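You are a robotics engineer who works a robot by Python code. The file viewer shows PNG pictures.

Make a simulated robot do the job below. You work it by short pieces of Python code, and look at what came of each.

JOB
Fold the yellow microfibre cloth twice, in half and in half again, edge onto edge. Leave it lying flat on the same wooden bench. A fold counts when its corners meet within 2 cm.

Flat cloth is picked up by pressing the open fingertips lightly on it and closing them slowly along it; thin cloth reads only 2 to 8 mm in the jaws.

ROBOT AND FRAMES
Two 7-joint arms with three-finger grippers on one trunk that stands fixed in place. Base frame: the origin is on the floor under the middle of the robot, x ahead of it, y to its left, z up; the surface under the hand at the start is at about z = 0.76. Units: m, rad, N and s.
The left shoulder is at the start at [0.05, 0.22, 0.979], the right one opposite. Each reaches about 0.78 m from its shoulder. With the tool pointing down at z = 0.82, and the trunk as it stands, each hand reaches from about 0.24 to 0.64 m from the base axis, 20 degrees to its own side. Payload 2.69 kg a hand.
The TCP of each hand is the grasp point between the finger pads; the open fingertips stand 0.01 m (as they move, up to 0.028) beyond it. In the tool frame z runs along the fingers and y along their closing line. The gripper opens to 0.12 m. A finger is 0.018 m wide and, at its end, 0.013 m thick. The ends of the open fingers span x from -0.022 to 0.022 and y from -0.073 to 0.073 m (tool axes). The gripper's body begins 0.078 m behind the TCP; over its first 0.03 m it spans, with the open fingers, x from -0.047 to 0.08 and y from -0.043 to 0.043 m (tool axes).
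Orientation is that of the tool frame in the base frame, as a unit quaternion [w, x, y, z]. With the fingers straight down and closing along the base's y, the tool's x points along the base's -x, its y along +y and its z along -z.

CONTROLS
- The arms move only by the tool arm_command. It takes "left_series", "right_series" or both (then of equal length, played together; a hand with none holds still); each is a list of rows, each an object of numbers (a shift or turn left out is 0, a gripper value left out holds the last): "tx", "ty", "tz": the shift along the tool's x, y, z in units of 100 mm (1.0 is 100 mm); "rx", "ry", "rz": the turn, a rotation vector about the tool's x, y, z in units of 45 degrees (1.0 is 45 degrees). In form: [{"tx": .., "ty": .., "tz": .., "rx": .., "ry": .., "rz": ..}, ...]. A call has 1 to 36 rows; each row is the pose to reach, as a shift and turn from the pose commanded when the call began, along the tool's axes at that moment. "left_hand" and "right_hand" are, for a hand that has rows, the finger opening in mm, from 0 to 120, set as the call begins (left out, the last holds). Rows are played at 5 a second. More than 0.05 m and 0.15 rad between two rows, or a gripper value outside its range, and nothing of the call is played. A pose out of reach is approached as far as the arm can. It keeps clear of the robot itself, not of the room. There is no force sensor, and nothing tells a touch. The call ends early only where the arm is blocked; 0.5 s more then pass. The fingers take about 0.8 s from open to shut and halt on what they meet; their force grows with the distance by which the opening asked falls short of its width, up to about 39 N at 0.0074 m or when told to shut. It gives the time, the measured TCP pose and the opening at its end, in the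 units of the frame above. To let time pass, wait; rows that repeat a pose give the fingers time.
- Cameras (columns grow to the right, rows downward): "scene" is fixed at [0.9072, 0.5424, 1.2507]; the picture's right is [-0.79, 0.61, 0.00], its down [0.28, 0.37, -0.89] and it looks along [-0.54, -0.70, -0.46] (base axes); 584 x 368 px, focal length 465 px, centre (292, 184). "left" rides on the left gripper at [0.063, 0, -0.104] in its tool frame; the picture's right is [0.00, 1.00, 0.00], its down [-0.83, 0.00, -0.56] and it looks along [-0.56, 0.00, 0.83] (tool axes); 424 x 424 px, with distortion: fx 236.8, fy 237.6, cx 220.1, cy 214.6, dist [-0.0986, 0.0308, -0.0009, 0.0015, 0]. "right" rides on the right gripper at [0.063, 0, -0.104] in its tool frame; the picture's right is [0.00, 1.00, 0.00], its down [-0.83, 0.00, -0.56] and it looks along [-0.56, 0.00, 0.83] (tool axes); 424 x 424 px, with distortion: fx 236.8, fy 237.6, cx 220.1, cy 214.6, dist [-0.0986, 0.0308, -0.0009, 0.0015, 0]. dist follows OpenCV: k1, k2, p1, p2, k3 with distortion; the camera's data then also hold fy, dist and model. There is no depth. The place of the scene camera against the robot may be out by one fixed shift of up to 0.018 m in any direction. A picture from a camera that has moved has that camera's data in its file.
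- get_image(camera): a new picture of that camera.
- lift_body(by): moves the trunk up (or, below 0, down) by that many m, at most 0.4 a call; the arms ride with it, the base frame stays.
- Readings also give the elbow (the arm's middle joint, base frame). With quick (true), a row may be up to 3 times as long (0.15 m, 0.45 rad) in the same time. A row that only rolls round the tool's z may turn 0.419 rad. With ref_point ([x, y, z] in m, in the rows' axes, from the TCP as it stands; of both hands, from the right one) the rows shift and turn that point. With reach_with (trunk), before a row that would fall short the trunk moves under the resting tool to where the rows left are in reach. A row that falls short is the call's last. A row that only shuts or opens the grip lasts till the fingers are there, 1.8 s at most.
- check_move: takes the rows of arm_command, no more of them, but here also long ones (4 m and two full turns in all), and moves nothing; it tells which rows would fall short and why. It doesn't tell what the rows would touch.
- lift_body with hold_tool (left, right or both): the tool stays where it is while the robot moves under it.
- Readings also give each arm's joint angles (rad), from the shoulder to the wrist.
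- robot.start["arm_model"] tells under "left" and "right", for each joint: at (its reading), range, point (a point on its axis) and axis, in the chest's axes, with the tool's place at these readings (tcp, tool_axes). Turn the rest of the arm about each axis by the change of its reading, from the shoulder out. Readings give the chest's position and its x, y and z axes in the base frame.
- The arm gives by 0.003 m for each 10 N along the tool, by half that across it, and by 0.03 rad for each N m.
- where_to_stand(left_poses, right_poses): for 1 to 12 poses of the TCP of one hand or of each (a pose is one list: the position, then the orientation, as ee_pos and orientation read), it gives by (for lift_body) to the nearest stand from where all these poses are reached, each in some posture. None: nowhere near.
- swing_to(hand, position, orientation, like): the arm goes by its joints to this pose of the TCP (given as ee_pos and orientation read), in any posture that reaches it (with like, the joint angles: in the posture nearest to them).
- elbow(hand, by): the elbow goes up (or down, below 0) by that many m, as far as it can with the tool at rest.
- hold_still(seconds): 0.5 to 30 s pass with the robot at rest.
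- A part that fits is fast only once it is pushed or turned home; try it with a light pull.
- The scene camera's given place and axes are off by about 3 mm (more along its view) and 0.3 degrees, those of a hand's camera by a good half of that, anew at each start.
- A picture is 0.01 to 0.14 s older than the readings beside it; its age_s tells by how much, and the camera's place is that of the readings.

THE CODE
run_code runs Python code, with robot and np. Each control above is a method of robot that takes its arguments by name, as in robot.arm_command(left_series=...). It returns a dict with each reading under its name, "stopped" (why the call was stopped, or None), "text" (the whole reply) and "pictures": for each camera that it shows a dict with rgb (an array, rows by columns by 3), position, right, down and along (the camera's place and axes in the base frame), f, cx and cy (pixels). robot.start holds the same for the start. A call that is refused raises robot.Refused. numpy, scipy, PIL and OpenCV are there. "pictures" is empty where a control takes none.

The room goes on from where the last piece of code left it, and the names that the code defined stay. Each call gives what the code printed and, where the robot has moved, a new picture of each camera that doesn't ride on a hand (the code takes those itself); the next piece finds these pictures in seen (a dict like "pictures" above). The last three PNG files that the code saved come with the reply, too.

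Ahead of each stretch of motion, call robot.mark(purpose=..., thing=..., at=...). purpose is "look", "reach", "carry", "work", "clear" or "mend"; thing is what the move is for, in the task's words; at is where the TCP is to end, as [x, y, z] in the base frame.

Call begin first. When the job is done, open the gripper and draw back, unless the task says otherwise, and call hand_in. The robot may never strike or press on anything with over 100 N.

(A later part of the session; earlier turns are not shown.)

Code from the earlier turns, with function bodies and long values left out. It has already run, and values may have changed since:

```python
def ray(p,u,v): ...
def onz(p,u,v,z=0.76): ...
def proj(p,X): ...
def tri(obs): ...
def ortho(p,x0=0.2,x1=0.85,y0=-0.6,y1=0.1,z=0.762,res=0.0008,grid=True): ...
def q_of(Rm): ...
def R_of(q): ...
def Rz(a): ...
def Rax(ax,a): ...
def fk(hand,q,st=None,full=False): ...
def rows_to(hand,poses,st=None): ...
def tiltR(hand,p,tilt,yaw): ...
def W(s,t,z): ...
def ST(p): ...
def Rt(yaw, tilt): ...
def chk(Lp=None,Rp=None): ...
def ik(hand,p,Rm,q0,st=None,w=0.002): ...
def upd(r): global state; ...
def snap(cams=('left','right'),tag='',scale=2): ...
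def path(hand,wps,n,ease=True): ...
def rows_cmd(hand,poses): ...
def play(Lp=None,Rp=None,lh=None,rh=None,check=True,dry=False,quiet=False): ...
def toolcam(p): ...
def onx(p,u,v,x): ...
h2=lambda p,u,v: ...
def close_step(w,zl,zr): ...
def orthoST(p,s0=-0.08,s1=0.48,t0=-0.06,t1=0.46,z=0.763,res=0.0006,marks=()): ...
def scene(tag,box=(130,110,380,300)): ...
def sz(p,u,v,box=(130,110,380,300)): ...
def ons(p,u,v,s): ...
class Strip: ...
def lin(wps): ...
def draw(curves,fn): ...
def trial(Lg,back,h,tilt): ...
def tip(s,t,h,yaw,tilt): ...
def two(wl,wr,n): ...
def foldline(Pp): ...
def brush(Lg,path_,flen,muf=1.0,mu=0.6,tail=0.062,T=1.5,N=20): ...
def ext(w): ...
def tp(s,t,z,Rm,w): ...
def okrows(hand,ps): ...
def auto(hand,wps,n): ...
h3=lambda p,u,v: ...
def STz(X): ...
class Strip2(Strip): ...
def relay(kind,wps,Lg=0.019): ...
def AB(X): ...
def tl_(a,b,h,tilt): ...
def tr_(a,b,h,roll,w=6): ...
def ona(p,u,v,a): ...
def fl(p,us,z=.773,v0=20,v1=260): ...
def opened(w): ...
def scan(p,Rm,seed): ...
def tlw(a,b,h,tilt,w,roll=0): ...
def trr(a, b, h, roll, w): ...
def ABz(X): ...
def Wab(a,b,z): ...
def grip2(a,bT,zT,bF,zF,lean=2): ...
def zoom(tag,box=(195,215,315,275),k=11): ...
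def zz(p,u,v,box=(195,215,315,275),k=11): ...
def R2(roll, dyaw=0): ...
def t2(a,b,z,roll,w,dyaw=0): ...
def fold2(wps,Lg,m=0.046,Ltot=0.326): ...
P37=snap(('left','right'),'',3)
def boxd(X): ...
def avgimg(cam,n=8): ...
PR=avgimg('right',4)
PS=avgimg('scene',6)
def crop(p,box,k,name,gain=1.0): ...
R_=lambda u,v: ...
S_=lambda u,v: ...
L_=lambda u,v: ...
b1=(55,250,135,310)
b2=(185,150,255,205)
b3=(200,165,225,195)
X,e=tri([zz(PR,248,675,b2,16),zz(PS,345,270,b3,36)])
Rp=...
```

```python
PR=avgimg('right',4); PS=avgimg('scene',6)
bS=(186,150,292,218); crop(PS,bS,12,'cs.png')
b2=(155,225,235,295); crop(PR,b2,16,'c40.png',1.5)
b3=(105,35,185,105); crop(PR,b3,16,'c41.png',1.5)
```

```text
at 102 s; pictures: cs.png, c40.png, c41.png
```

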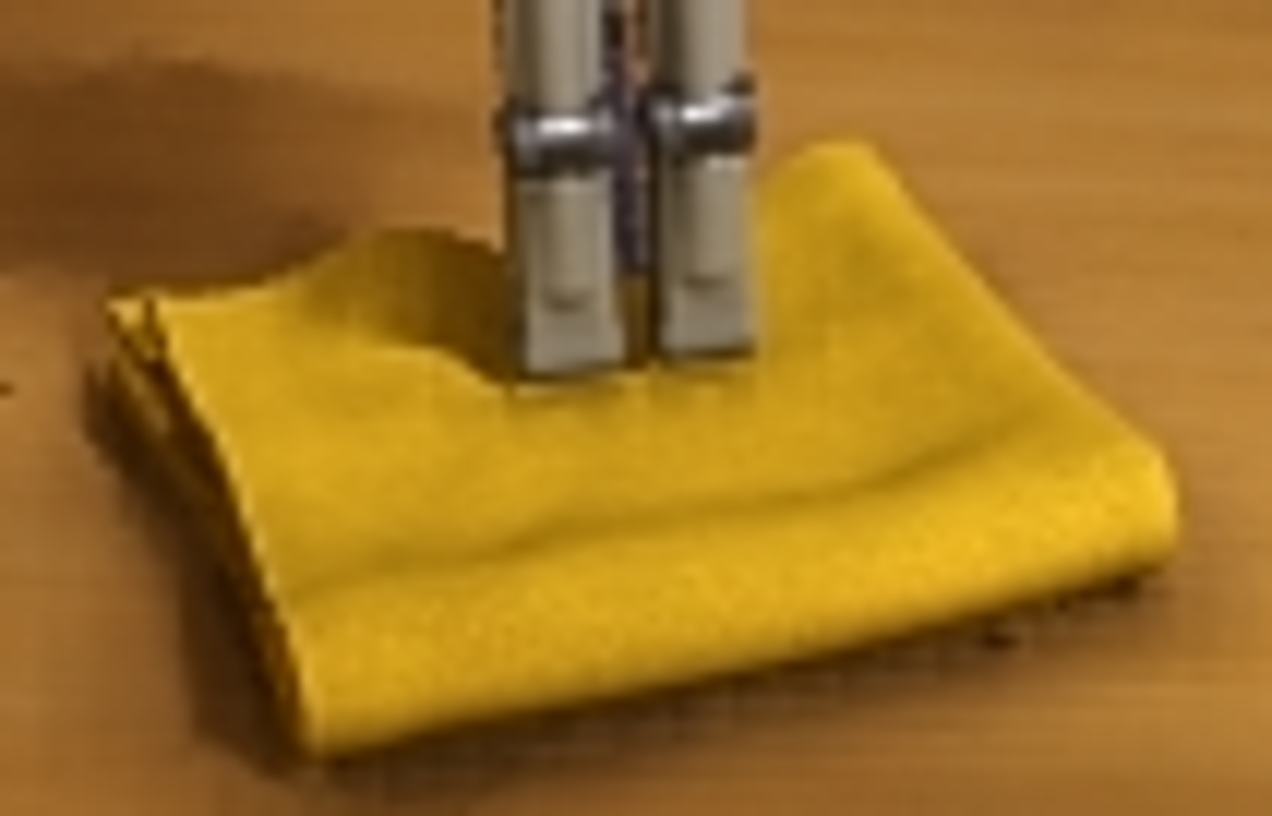

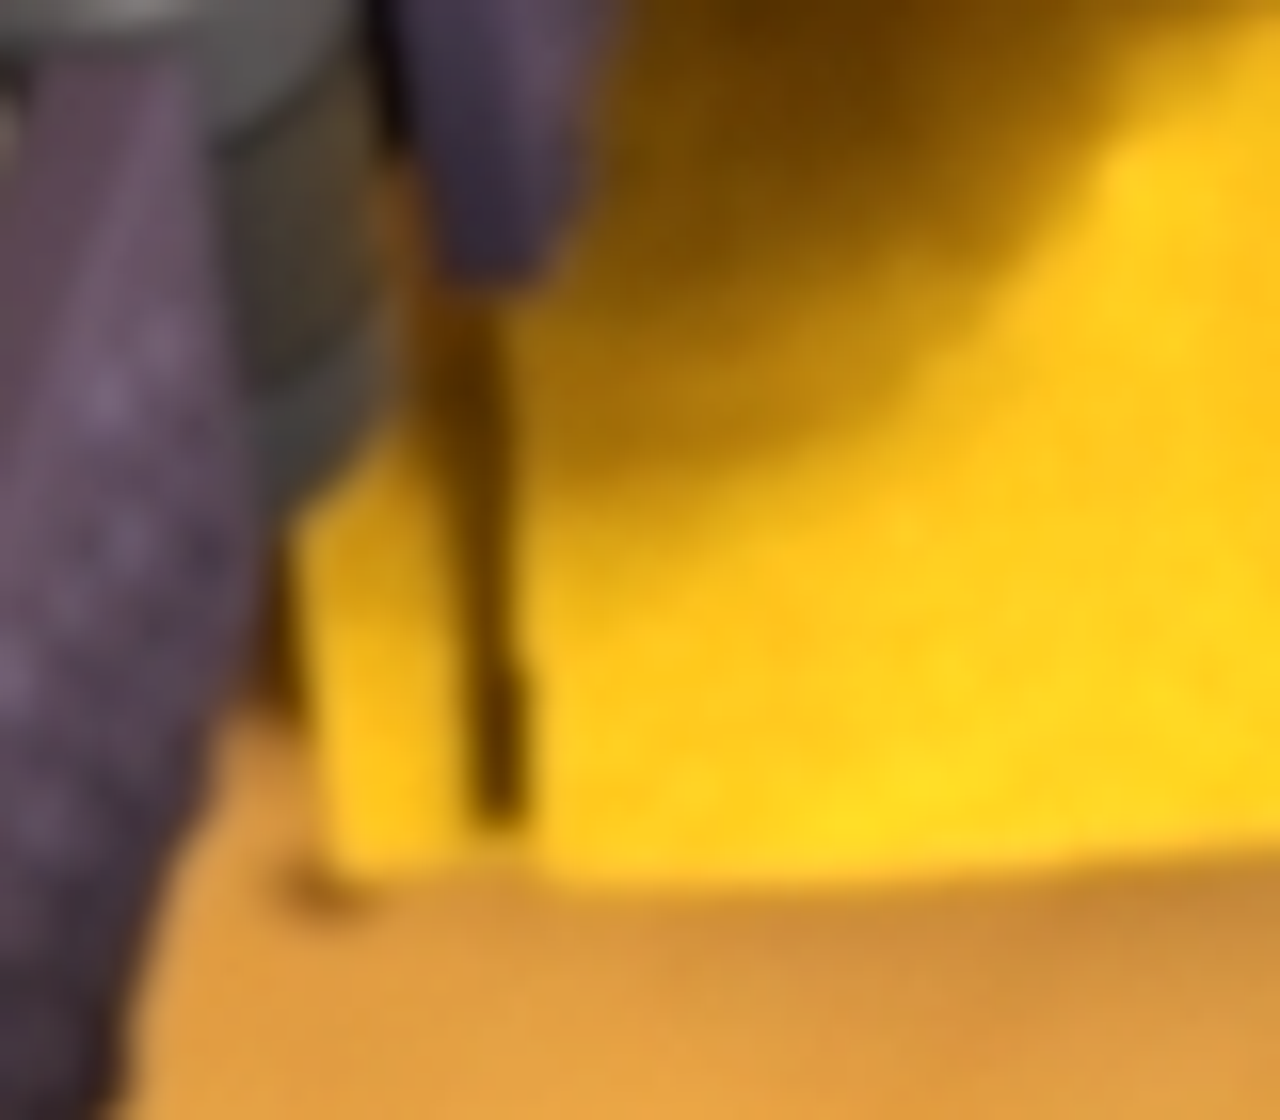

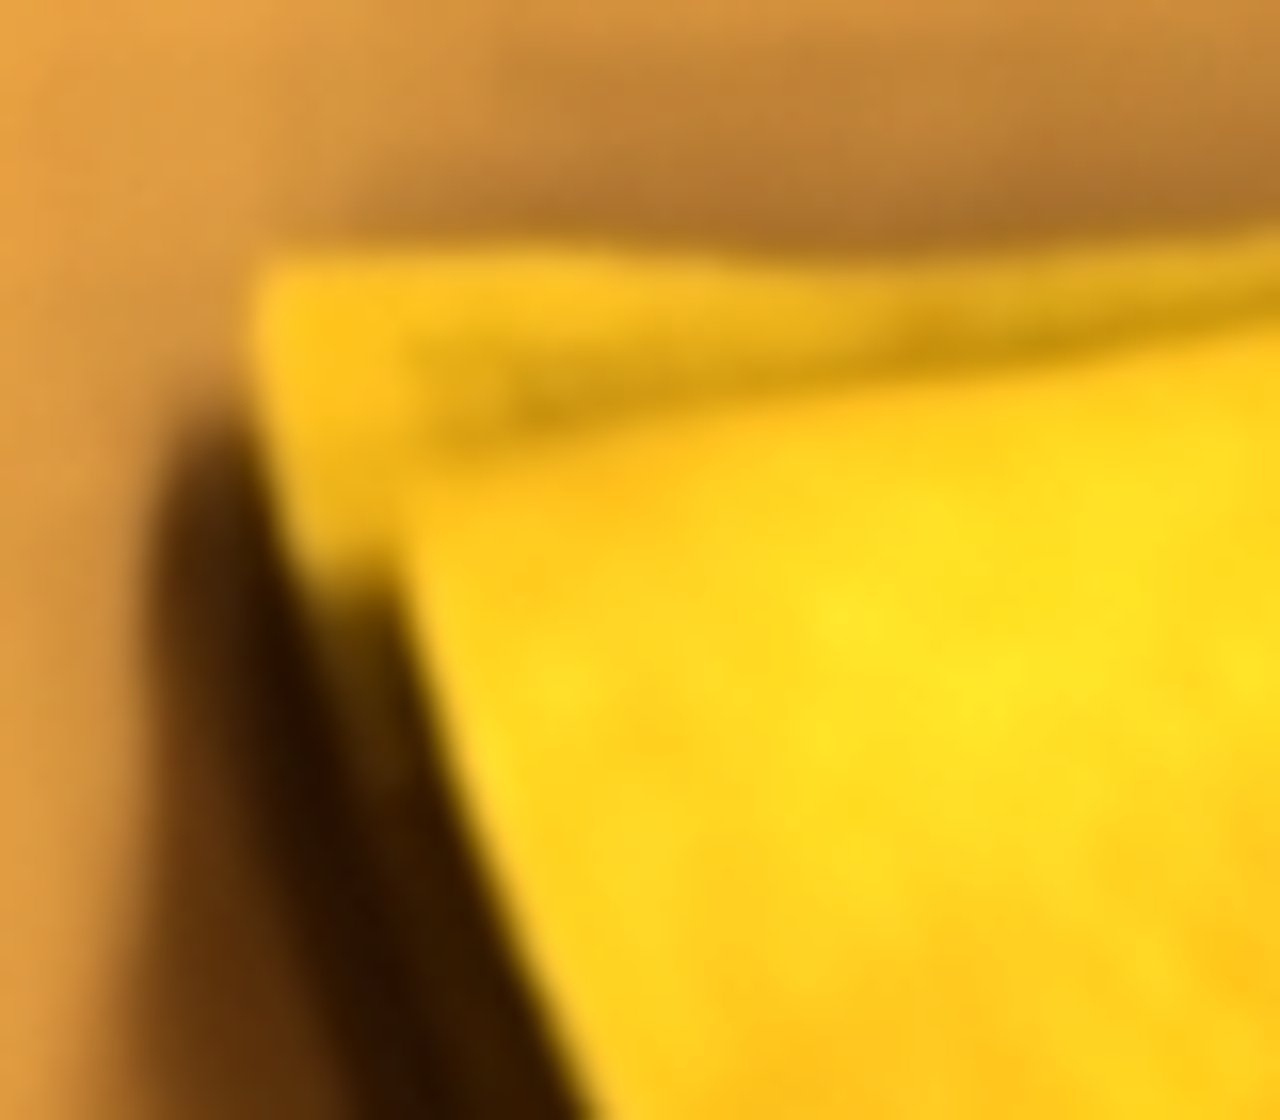

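```python
S_=lambda u,v:zz(PS,u,v,bS,12); R2_=lambda u,v:zz(PR,u,v,b2,16); R3_=lambda u,v:zz(PR,u,v,b3,16)
for n,o in [('C',[R2_(545,885),S_(158,300)]),('B',[R2_(340,880),S_(108,300)])]:
    X,e=tri(o); print(n,AB(X).round(4),round(X[2],4),e)
for z in (.765,.77): print('A?',z,AB(onz(*S_(105,355),z)), AB(onz(*S_(160,430),z)))
for z in (.768,.772): print('lower loop end',z,AB(onz(*R3_(262,255),z)))
for z in (.782,.786): print('upper loop end',z,AB(onz(*R3_(410,480),z)))
for (u,v) in [(158,300),(260,285),(330,255),(400,228),(490,240),(780,170),(840,142)]:
    print((u,v),[ (float(ona(*S_(u,v),a)[1].round(3)),float((ona(*S_(u,v),a)[2]+.763).round(4))) for a in (.010,.016,.022)])
print([AB(onz(*h3(PR,u,v),.78)).round(4) for u,v in [(440,340),(490,440),(520,510),(560,740),(563,835)]])
print('fold', AB(onz(*S_(315,755),.766)), AB(onz(*S_(1175,555),.766)))
```

```text
C [ 0.0168 -0.0259] 0.7816 [0.0014, 0.0014]
B [ 0.0041 -0.0336] 0.7759 [0.0004, 0.0004]
A? 0.765 [ 0.0063 -0.0352] [ 0.0405 -0.0292]
A? 0.77 [ 0.0163 -0.036 ] [ 0.0502 -0.03  ]
lower loop end 0.768 [-0.0103  0.1304]
lower loop end 0.772 [-0.0089  0.1302]
upper loop end 0.782 [-0.0018  0.1238]
upper loop end 0.786 [-0.0005  0.1238]
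(158, 300) [(-0.024, 0.7769), (-0.025, 0.7799), (-0.026, 0.7828)]
(260, 285) [(-0.005, 0.7772), (-0.006, 0.7802), (-0.006, 0.7831)]
(330, 255) [(0.009, 0.7816), (0.008, 0.7845), (0.007, 0.7874)]
(400, 228) [(0.022, 0.7854), (0.022, 0.7882), (0.021, 0.7911)]
(490, 240) [(0.04, 0.7803), (0.039, 0.7832), (0.038, 0.7861)]
(780, 170) [(0.097, 0.7871), (0.096, 0.79), (0.095, 0.7928)]
(840, 142) [(0.109, 0.7914), (0.108, 0.7943), (0.107, 0.7971)]
[array([0.0023, 0.1007]), array([0.0092, 0.0823]), array([0.0135, 0.0679]), array([0.0169, 0.0073]), array([ 0.0149, -0.0274])]
fold [ 0.168 -0.02 ] [0.1452 0.1373]
at 102 s; pictures: none, as the robot has not moved
```

```python
robot.mark(purpose='clear',thing='yellow microfibre cloth',at=[float(x) for x in t2(.038,.055,.815,0,28)[0]])
Rp=auto('right',[t2(.041,.06,.795,0,28),t2(.038,.055,.815,0,28)],4)
r=play(Rp=Rp)
PR=avgimg('right',3); PS=avgimg('scene',6); PL=avgimg('left',3)
crop(PS,bS,12,'cs.png'); crop(PR,(100,30,424,300),4,'cr.png',1.2); bL=(115,220,215,295); crop(PL,bL,12,'cl.png')
```

```text
t=102.7 right [ 0.4254 -0.2849  0.8439] err mm [-0.5  0.5  1. ] rot [ 0.002 -0.     0.004] open 0.0279
at 103 s; pictures: scene, cs.png, cr.png, cl.png
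```

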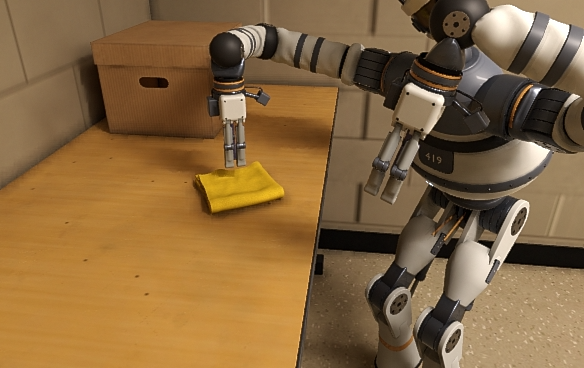

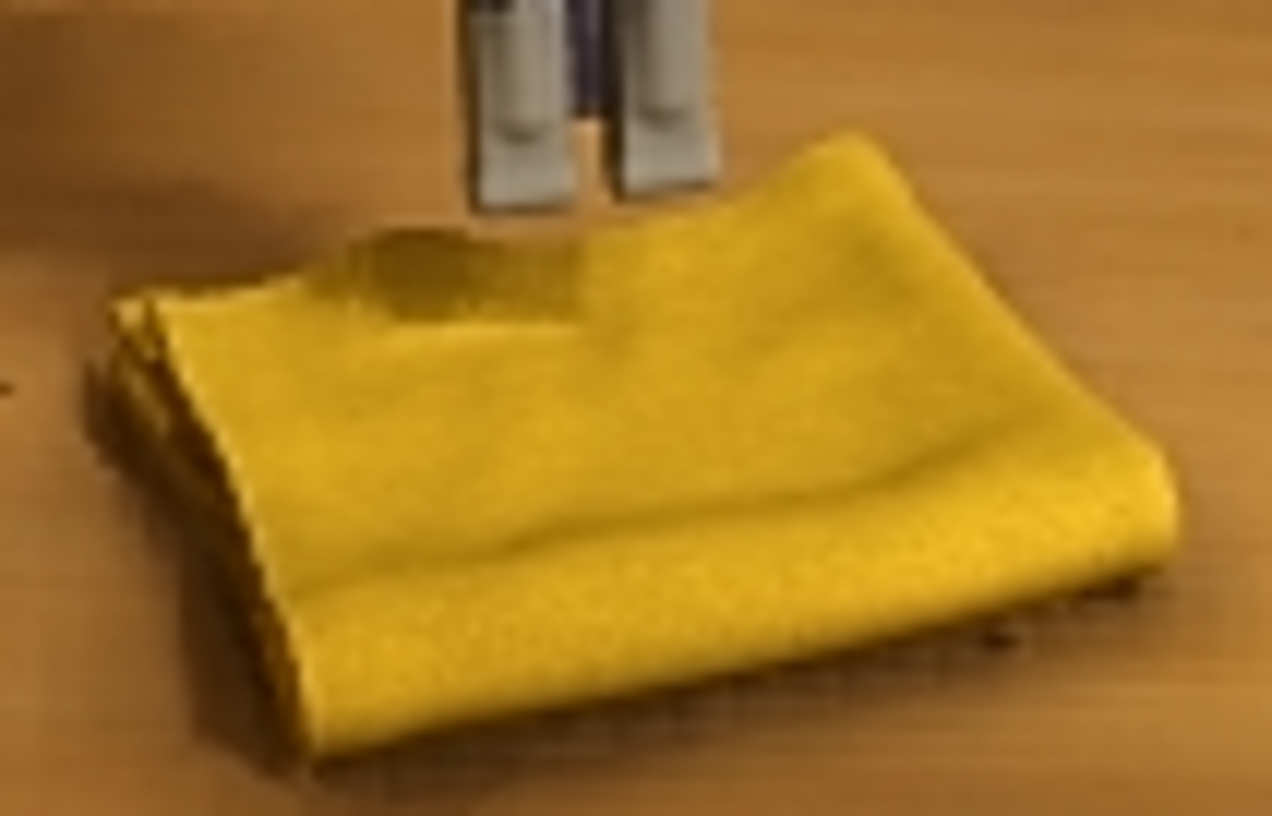

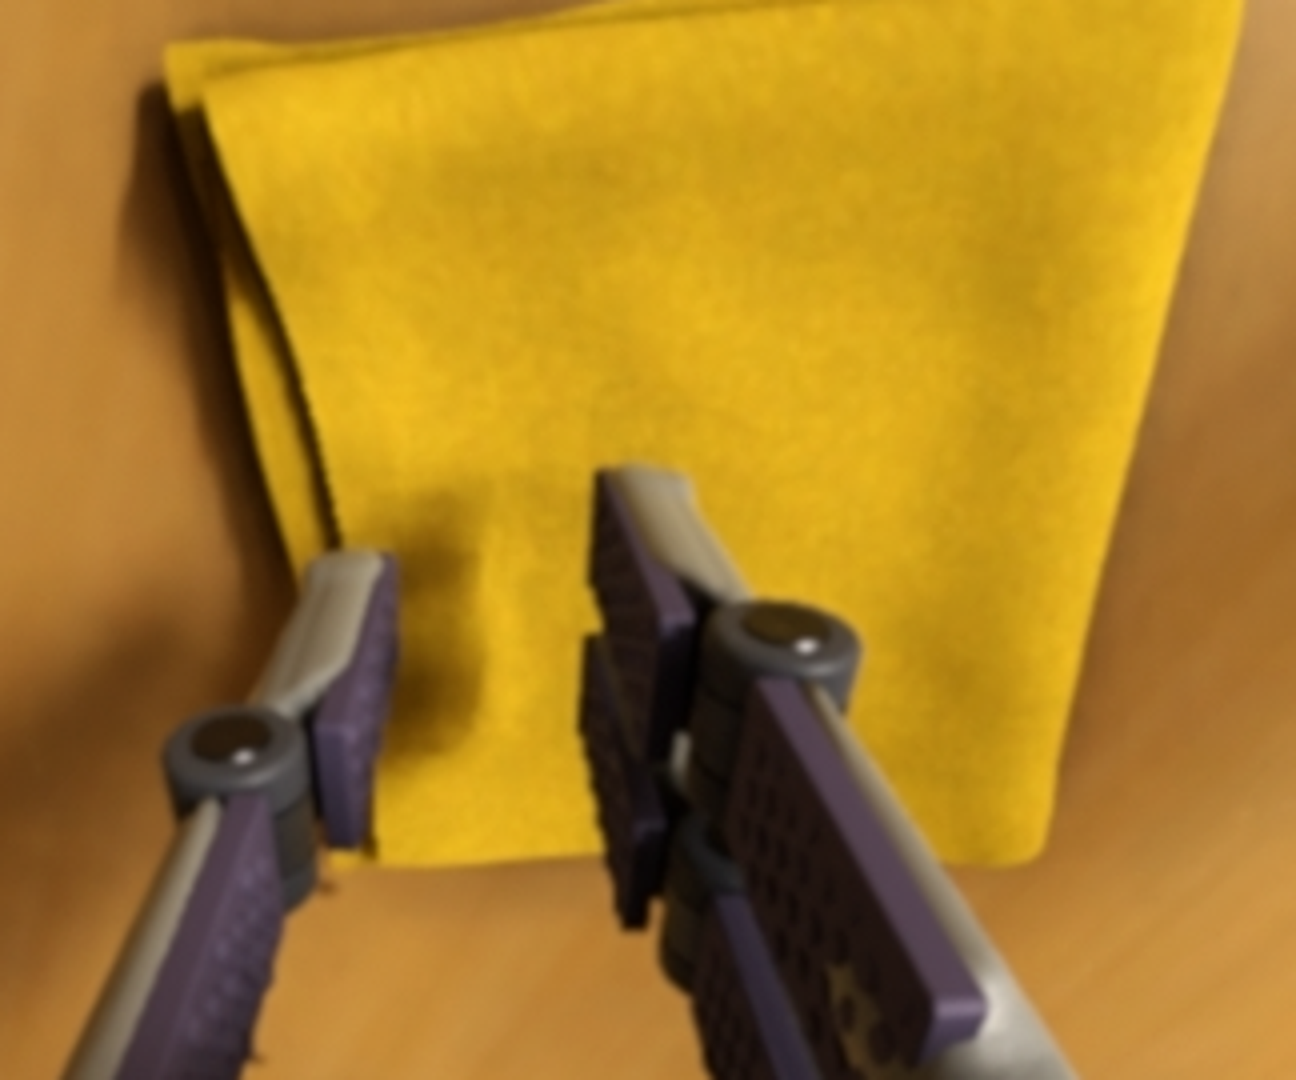

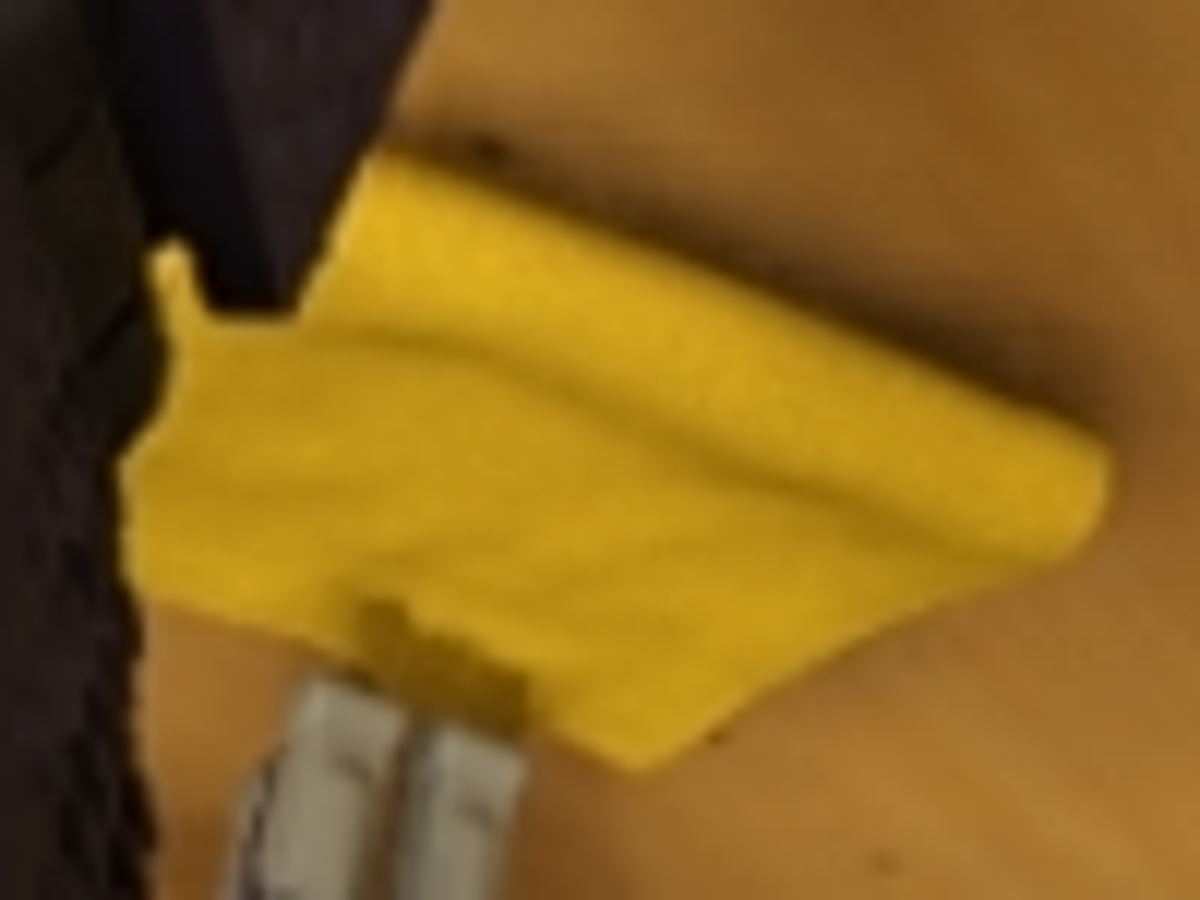

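```python
goal=t2(-.035,.06,.905,16,80)
robot.mark(purpose='clear',thing='yellow microfibre cloth',at=[float(x) for x in goal[0]])
Rp=auto('right',[t2(.02,.056,.86,5,50),goal],8)
r=play(Rp=Rp,rh=80)
PR=avgimg('right',4); PS=avgimg('scene',6); PL=avgimg('left',3)
crop(PS,bS,12,'cs.png'); crop(PR,(0,0,424,424),3,'cr.png',1.2)
```

```text
t=104.8 right [ 0.3952 -0.3588  0.9275] err mm [ 1.4 -0.6  0.2] rot [-0.002 -0.001 -0.001] open 0.0796
at 105 s; pictures: scene, cs.png, cr.png
```

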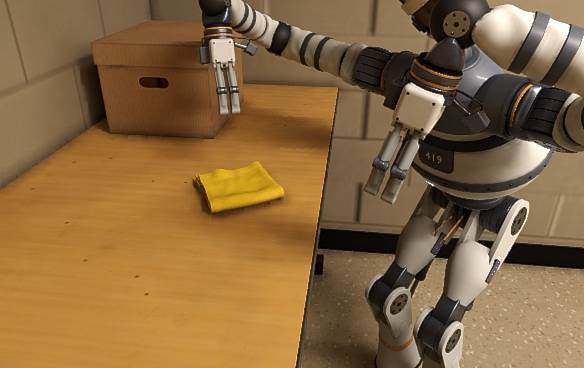

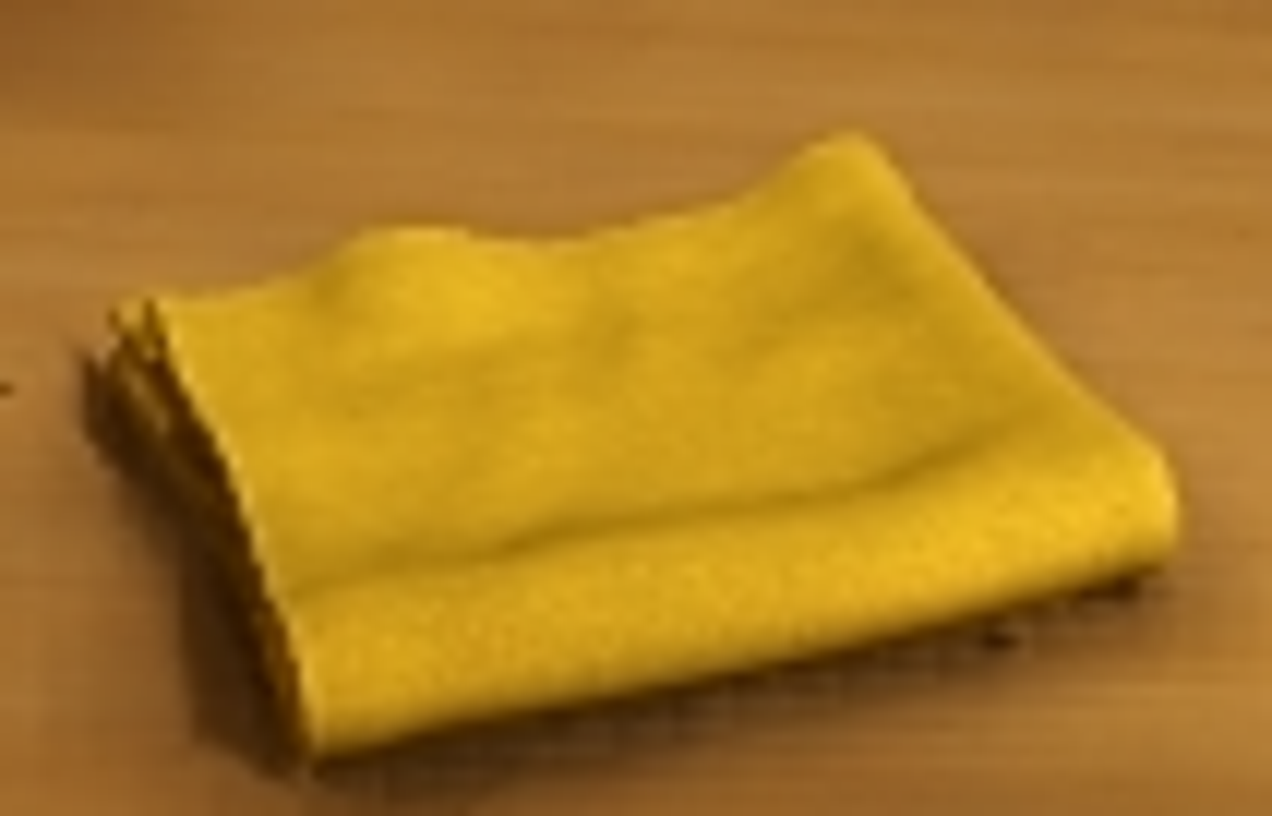

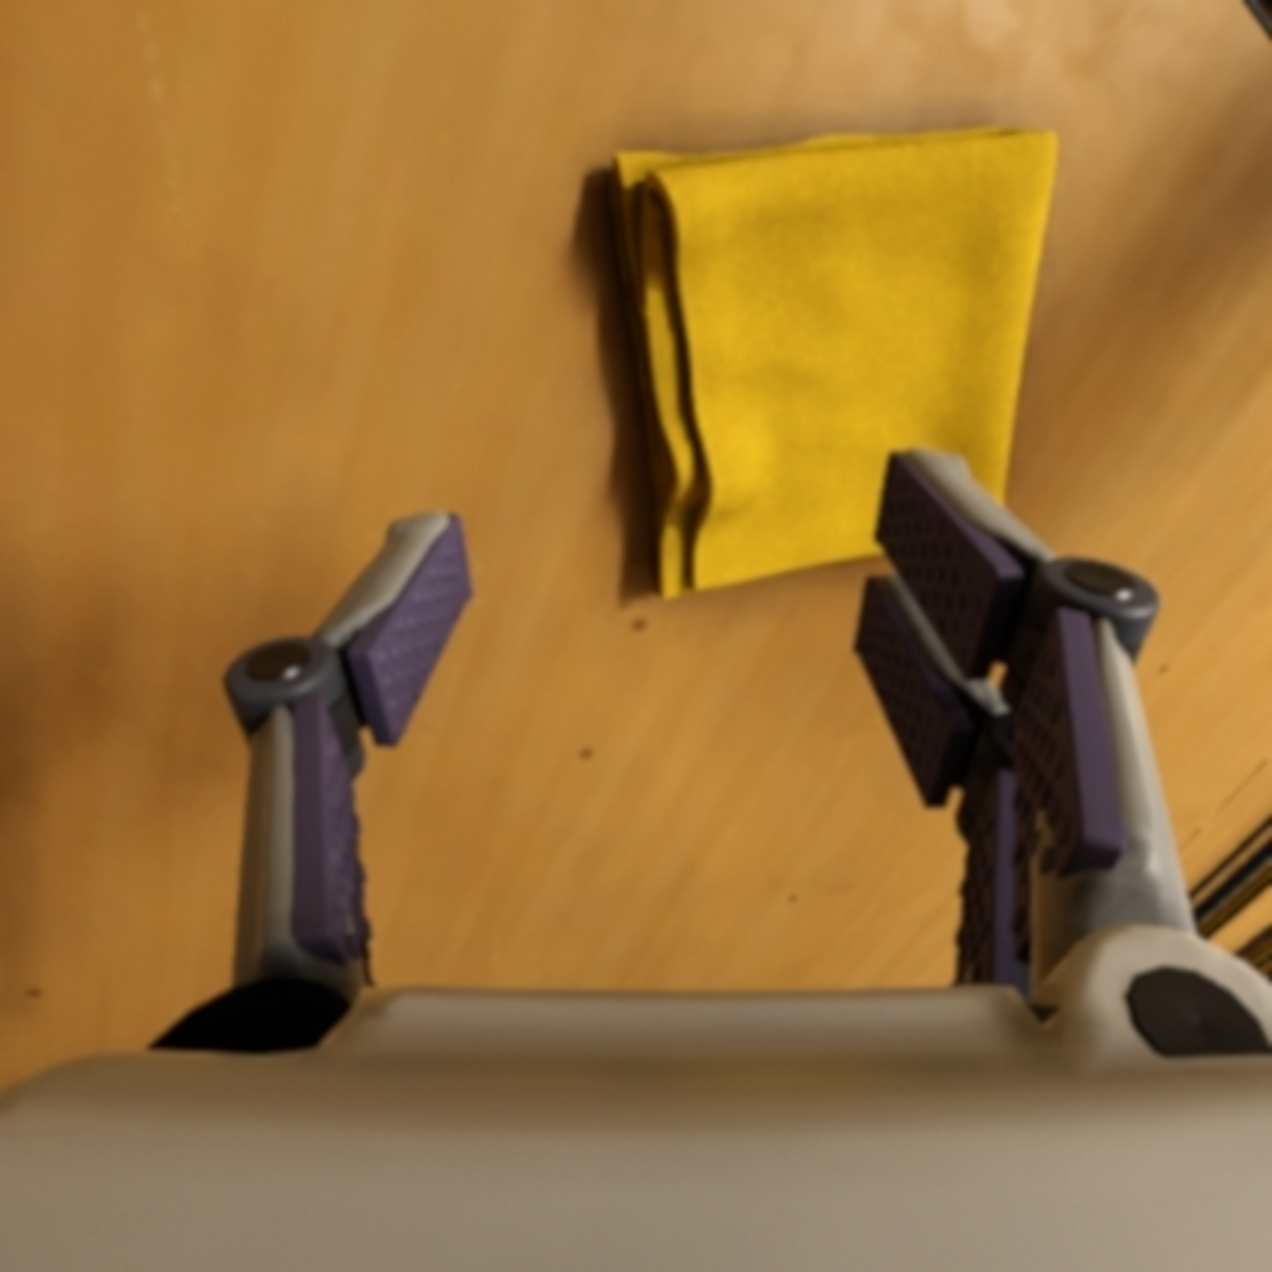

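```python
b2=(200,150,260,215); crop(PR,b2,16,'c40.png',1.7)
b3=(185,40,245,105); crop(PR,b3,16,'c41.png',2.2)
b4=(188,168,213,198); crop(PS,b4,36,'cs40.png',1.4)
```

```text
at 105 s; pictures: c40.png, c41.png, cs40.png
```

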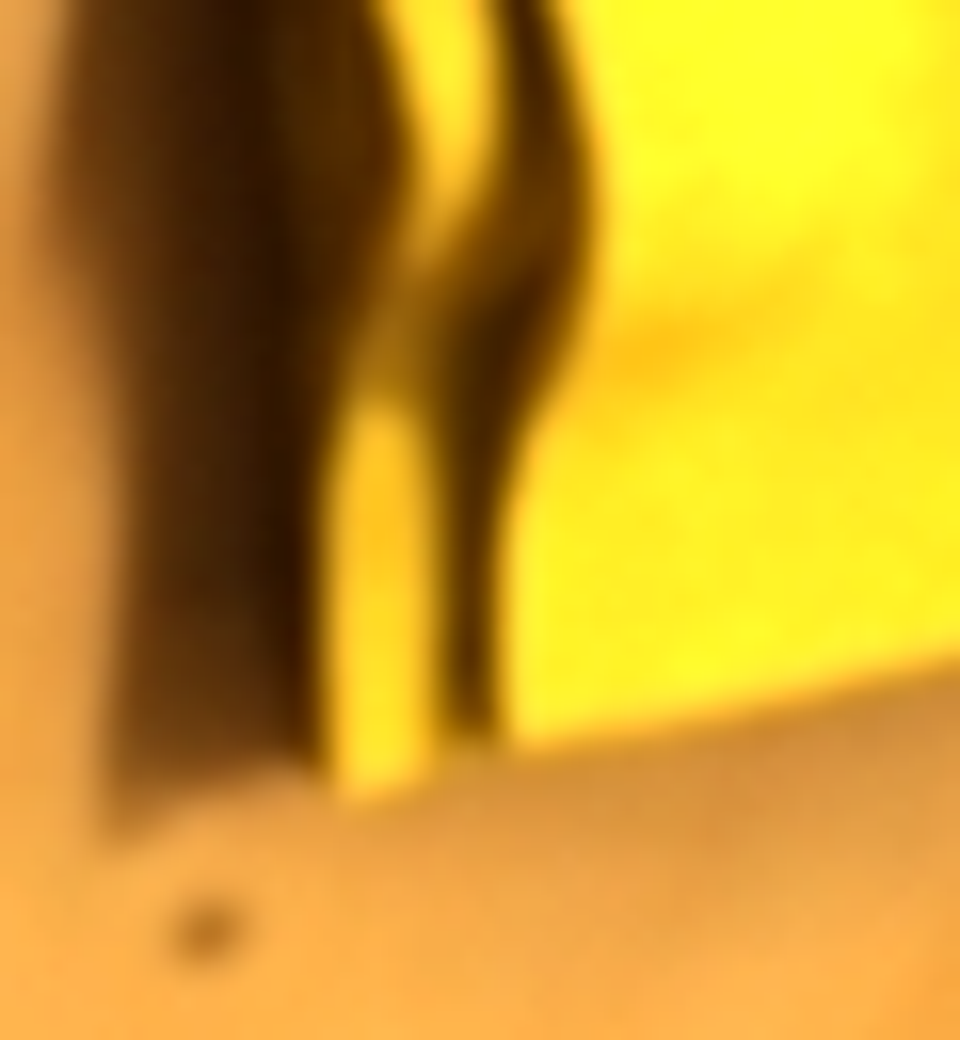

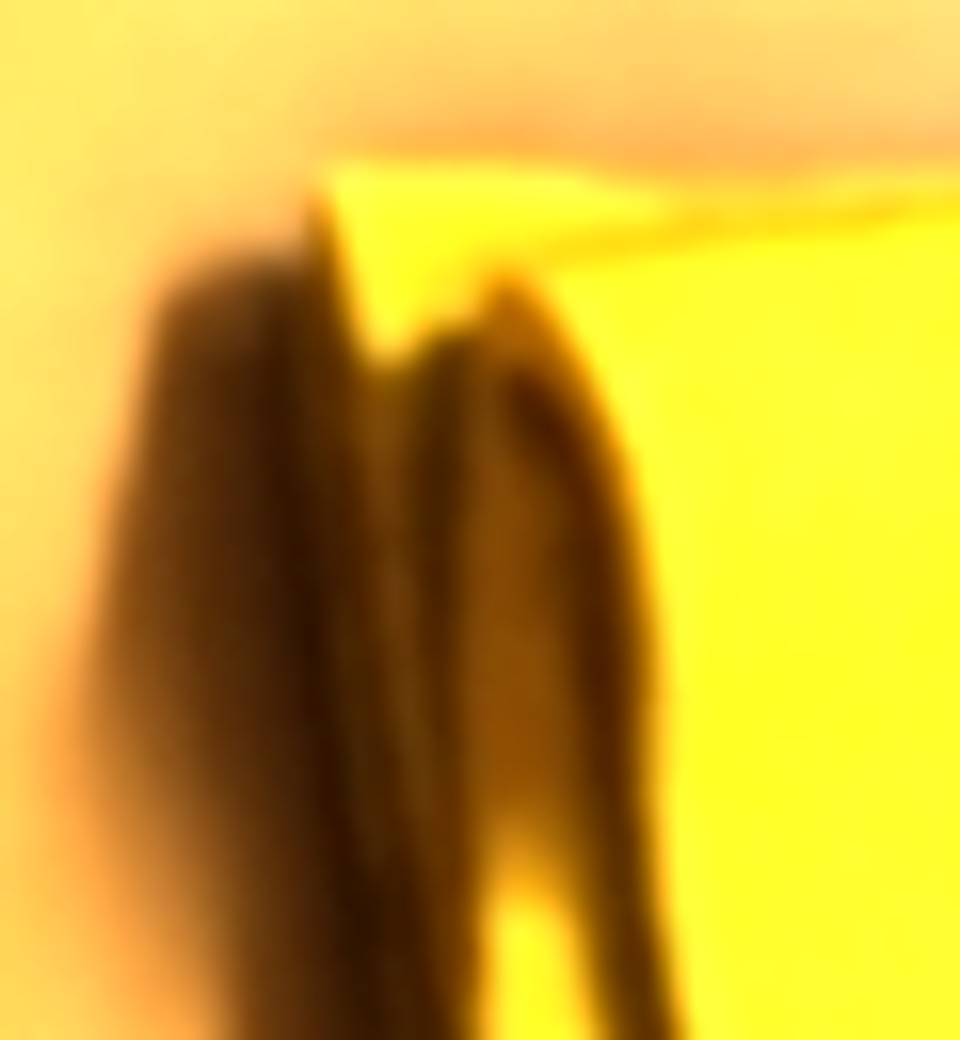

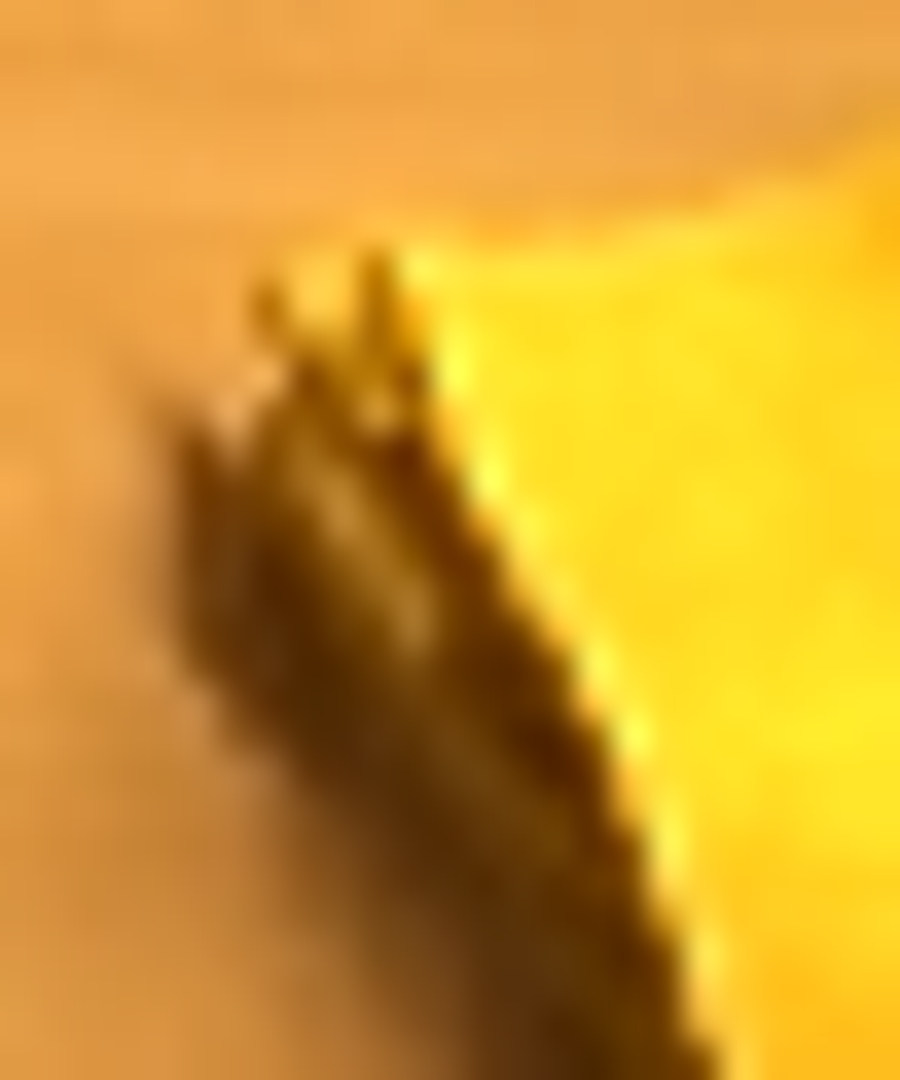

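```python
R2_=lambda u,v:zz(PR,u,v,b2,16); R3_=lambda u,v:zz(PR,u,v,b3,16); S4=lambda u,v:zz(PS,u,v,b4,36)
pts={}
for n,o in [('C',[R2_(508,755),S4(400,245)]),('B',[R2_(338,808),S4(262,262)])]:
    X,e=tri(o); pts[n]=np.r_[AB(X),X[2]]; print(n,pts[n].round(4),e)
for z in (.767,.769,.771): print('A',z,AB(onz(*S4(265,410),z)).round(4))
pts['A']=np.r_[AB(onz(*S4(265,410),.769)),.769]
# D: A plus the offset seen before, turned with the stack
th=np.radians(7); off=np.array([-.0033,.0057]); pts['D']=np.r_[pts['A'][:2]+np.array([[np.cos(th),-np.sin(th)],[np.sin(th),np.cos(th)]])@off,.764]
import itertools
for p,q_ in itertools.combinations('ABCD',2):
    d=pts[p]-pts[q_]; print(p,q_,'across %.1f mm, 3D %.1f mm'%(1e3*np.linalg.norm(d[:2]),1e3*np.linalg.norm(d)))
lo=onz(*R3_(318,165),.770); up=onz(*R3_(505,272),.785); print('fold ends',AB(lo).round(4),AB(up).round(4),np.linalg.norm((lo-up)[:2]).round(4),np.linalg.norm(lo-up).round(4))
X,e=tri([R3_(650,560),zz(PS,845,130,bS,12)]); print('loop top',AB(X),X[2],e)
X,e=tri([R2_(600,170),zz(PS,400,228,bS,12)]); print('hump',AB(X),X[2],e)
print('nearest to bench edge', ST(onz(*zz(PS,1178,550,bS,12),.766)))
```

```text
C [ 0.0163 -0.0254  0.7807] [0.0002, 0.0002]
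B [ 0.0041 -0.0325  0.7745] [0.0005, 0.0005]
A 0.767 [ 0.0096 -0.0341]
A 0.769 [ 0.0136 -0.0344]
A 0.771 [ 0.0176 -0.0347]
A B across 9.7 mm, 3D 11.1 mm
A C across 9.4 mm, 3D 15.0 mm
A D across 6.6 mm, 3D 8.3 mm
B C across 14.1 mm, 3D 15.4 mm
B D across 6.5 mm, 3D 12.3 mm
C D across 7.6 mm, 3D 18.4 mm
fold ends [-0.0117  0.1314] [-0.0044  0.1257] 0.0092 0.0176
loop top [0.0028 0.1116] 0.7905377484216604 [0.0005, 0.0005]
hump [0.0185 0.0232] 0.7885951516160161 [0.0021, 0.0021]
nearest to bench edge [0.1602 0.0832]
at 105 s; pictures: none, as the robot has not moved
```

Request:
hand_in()

```text
Handed in.
```

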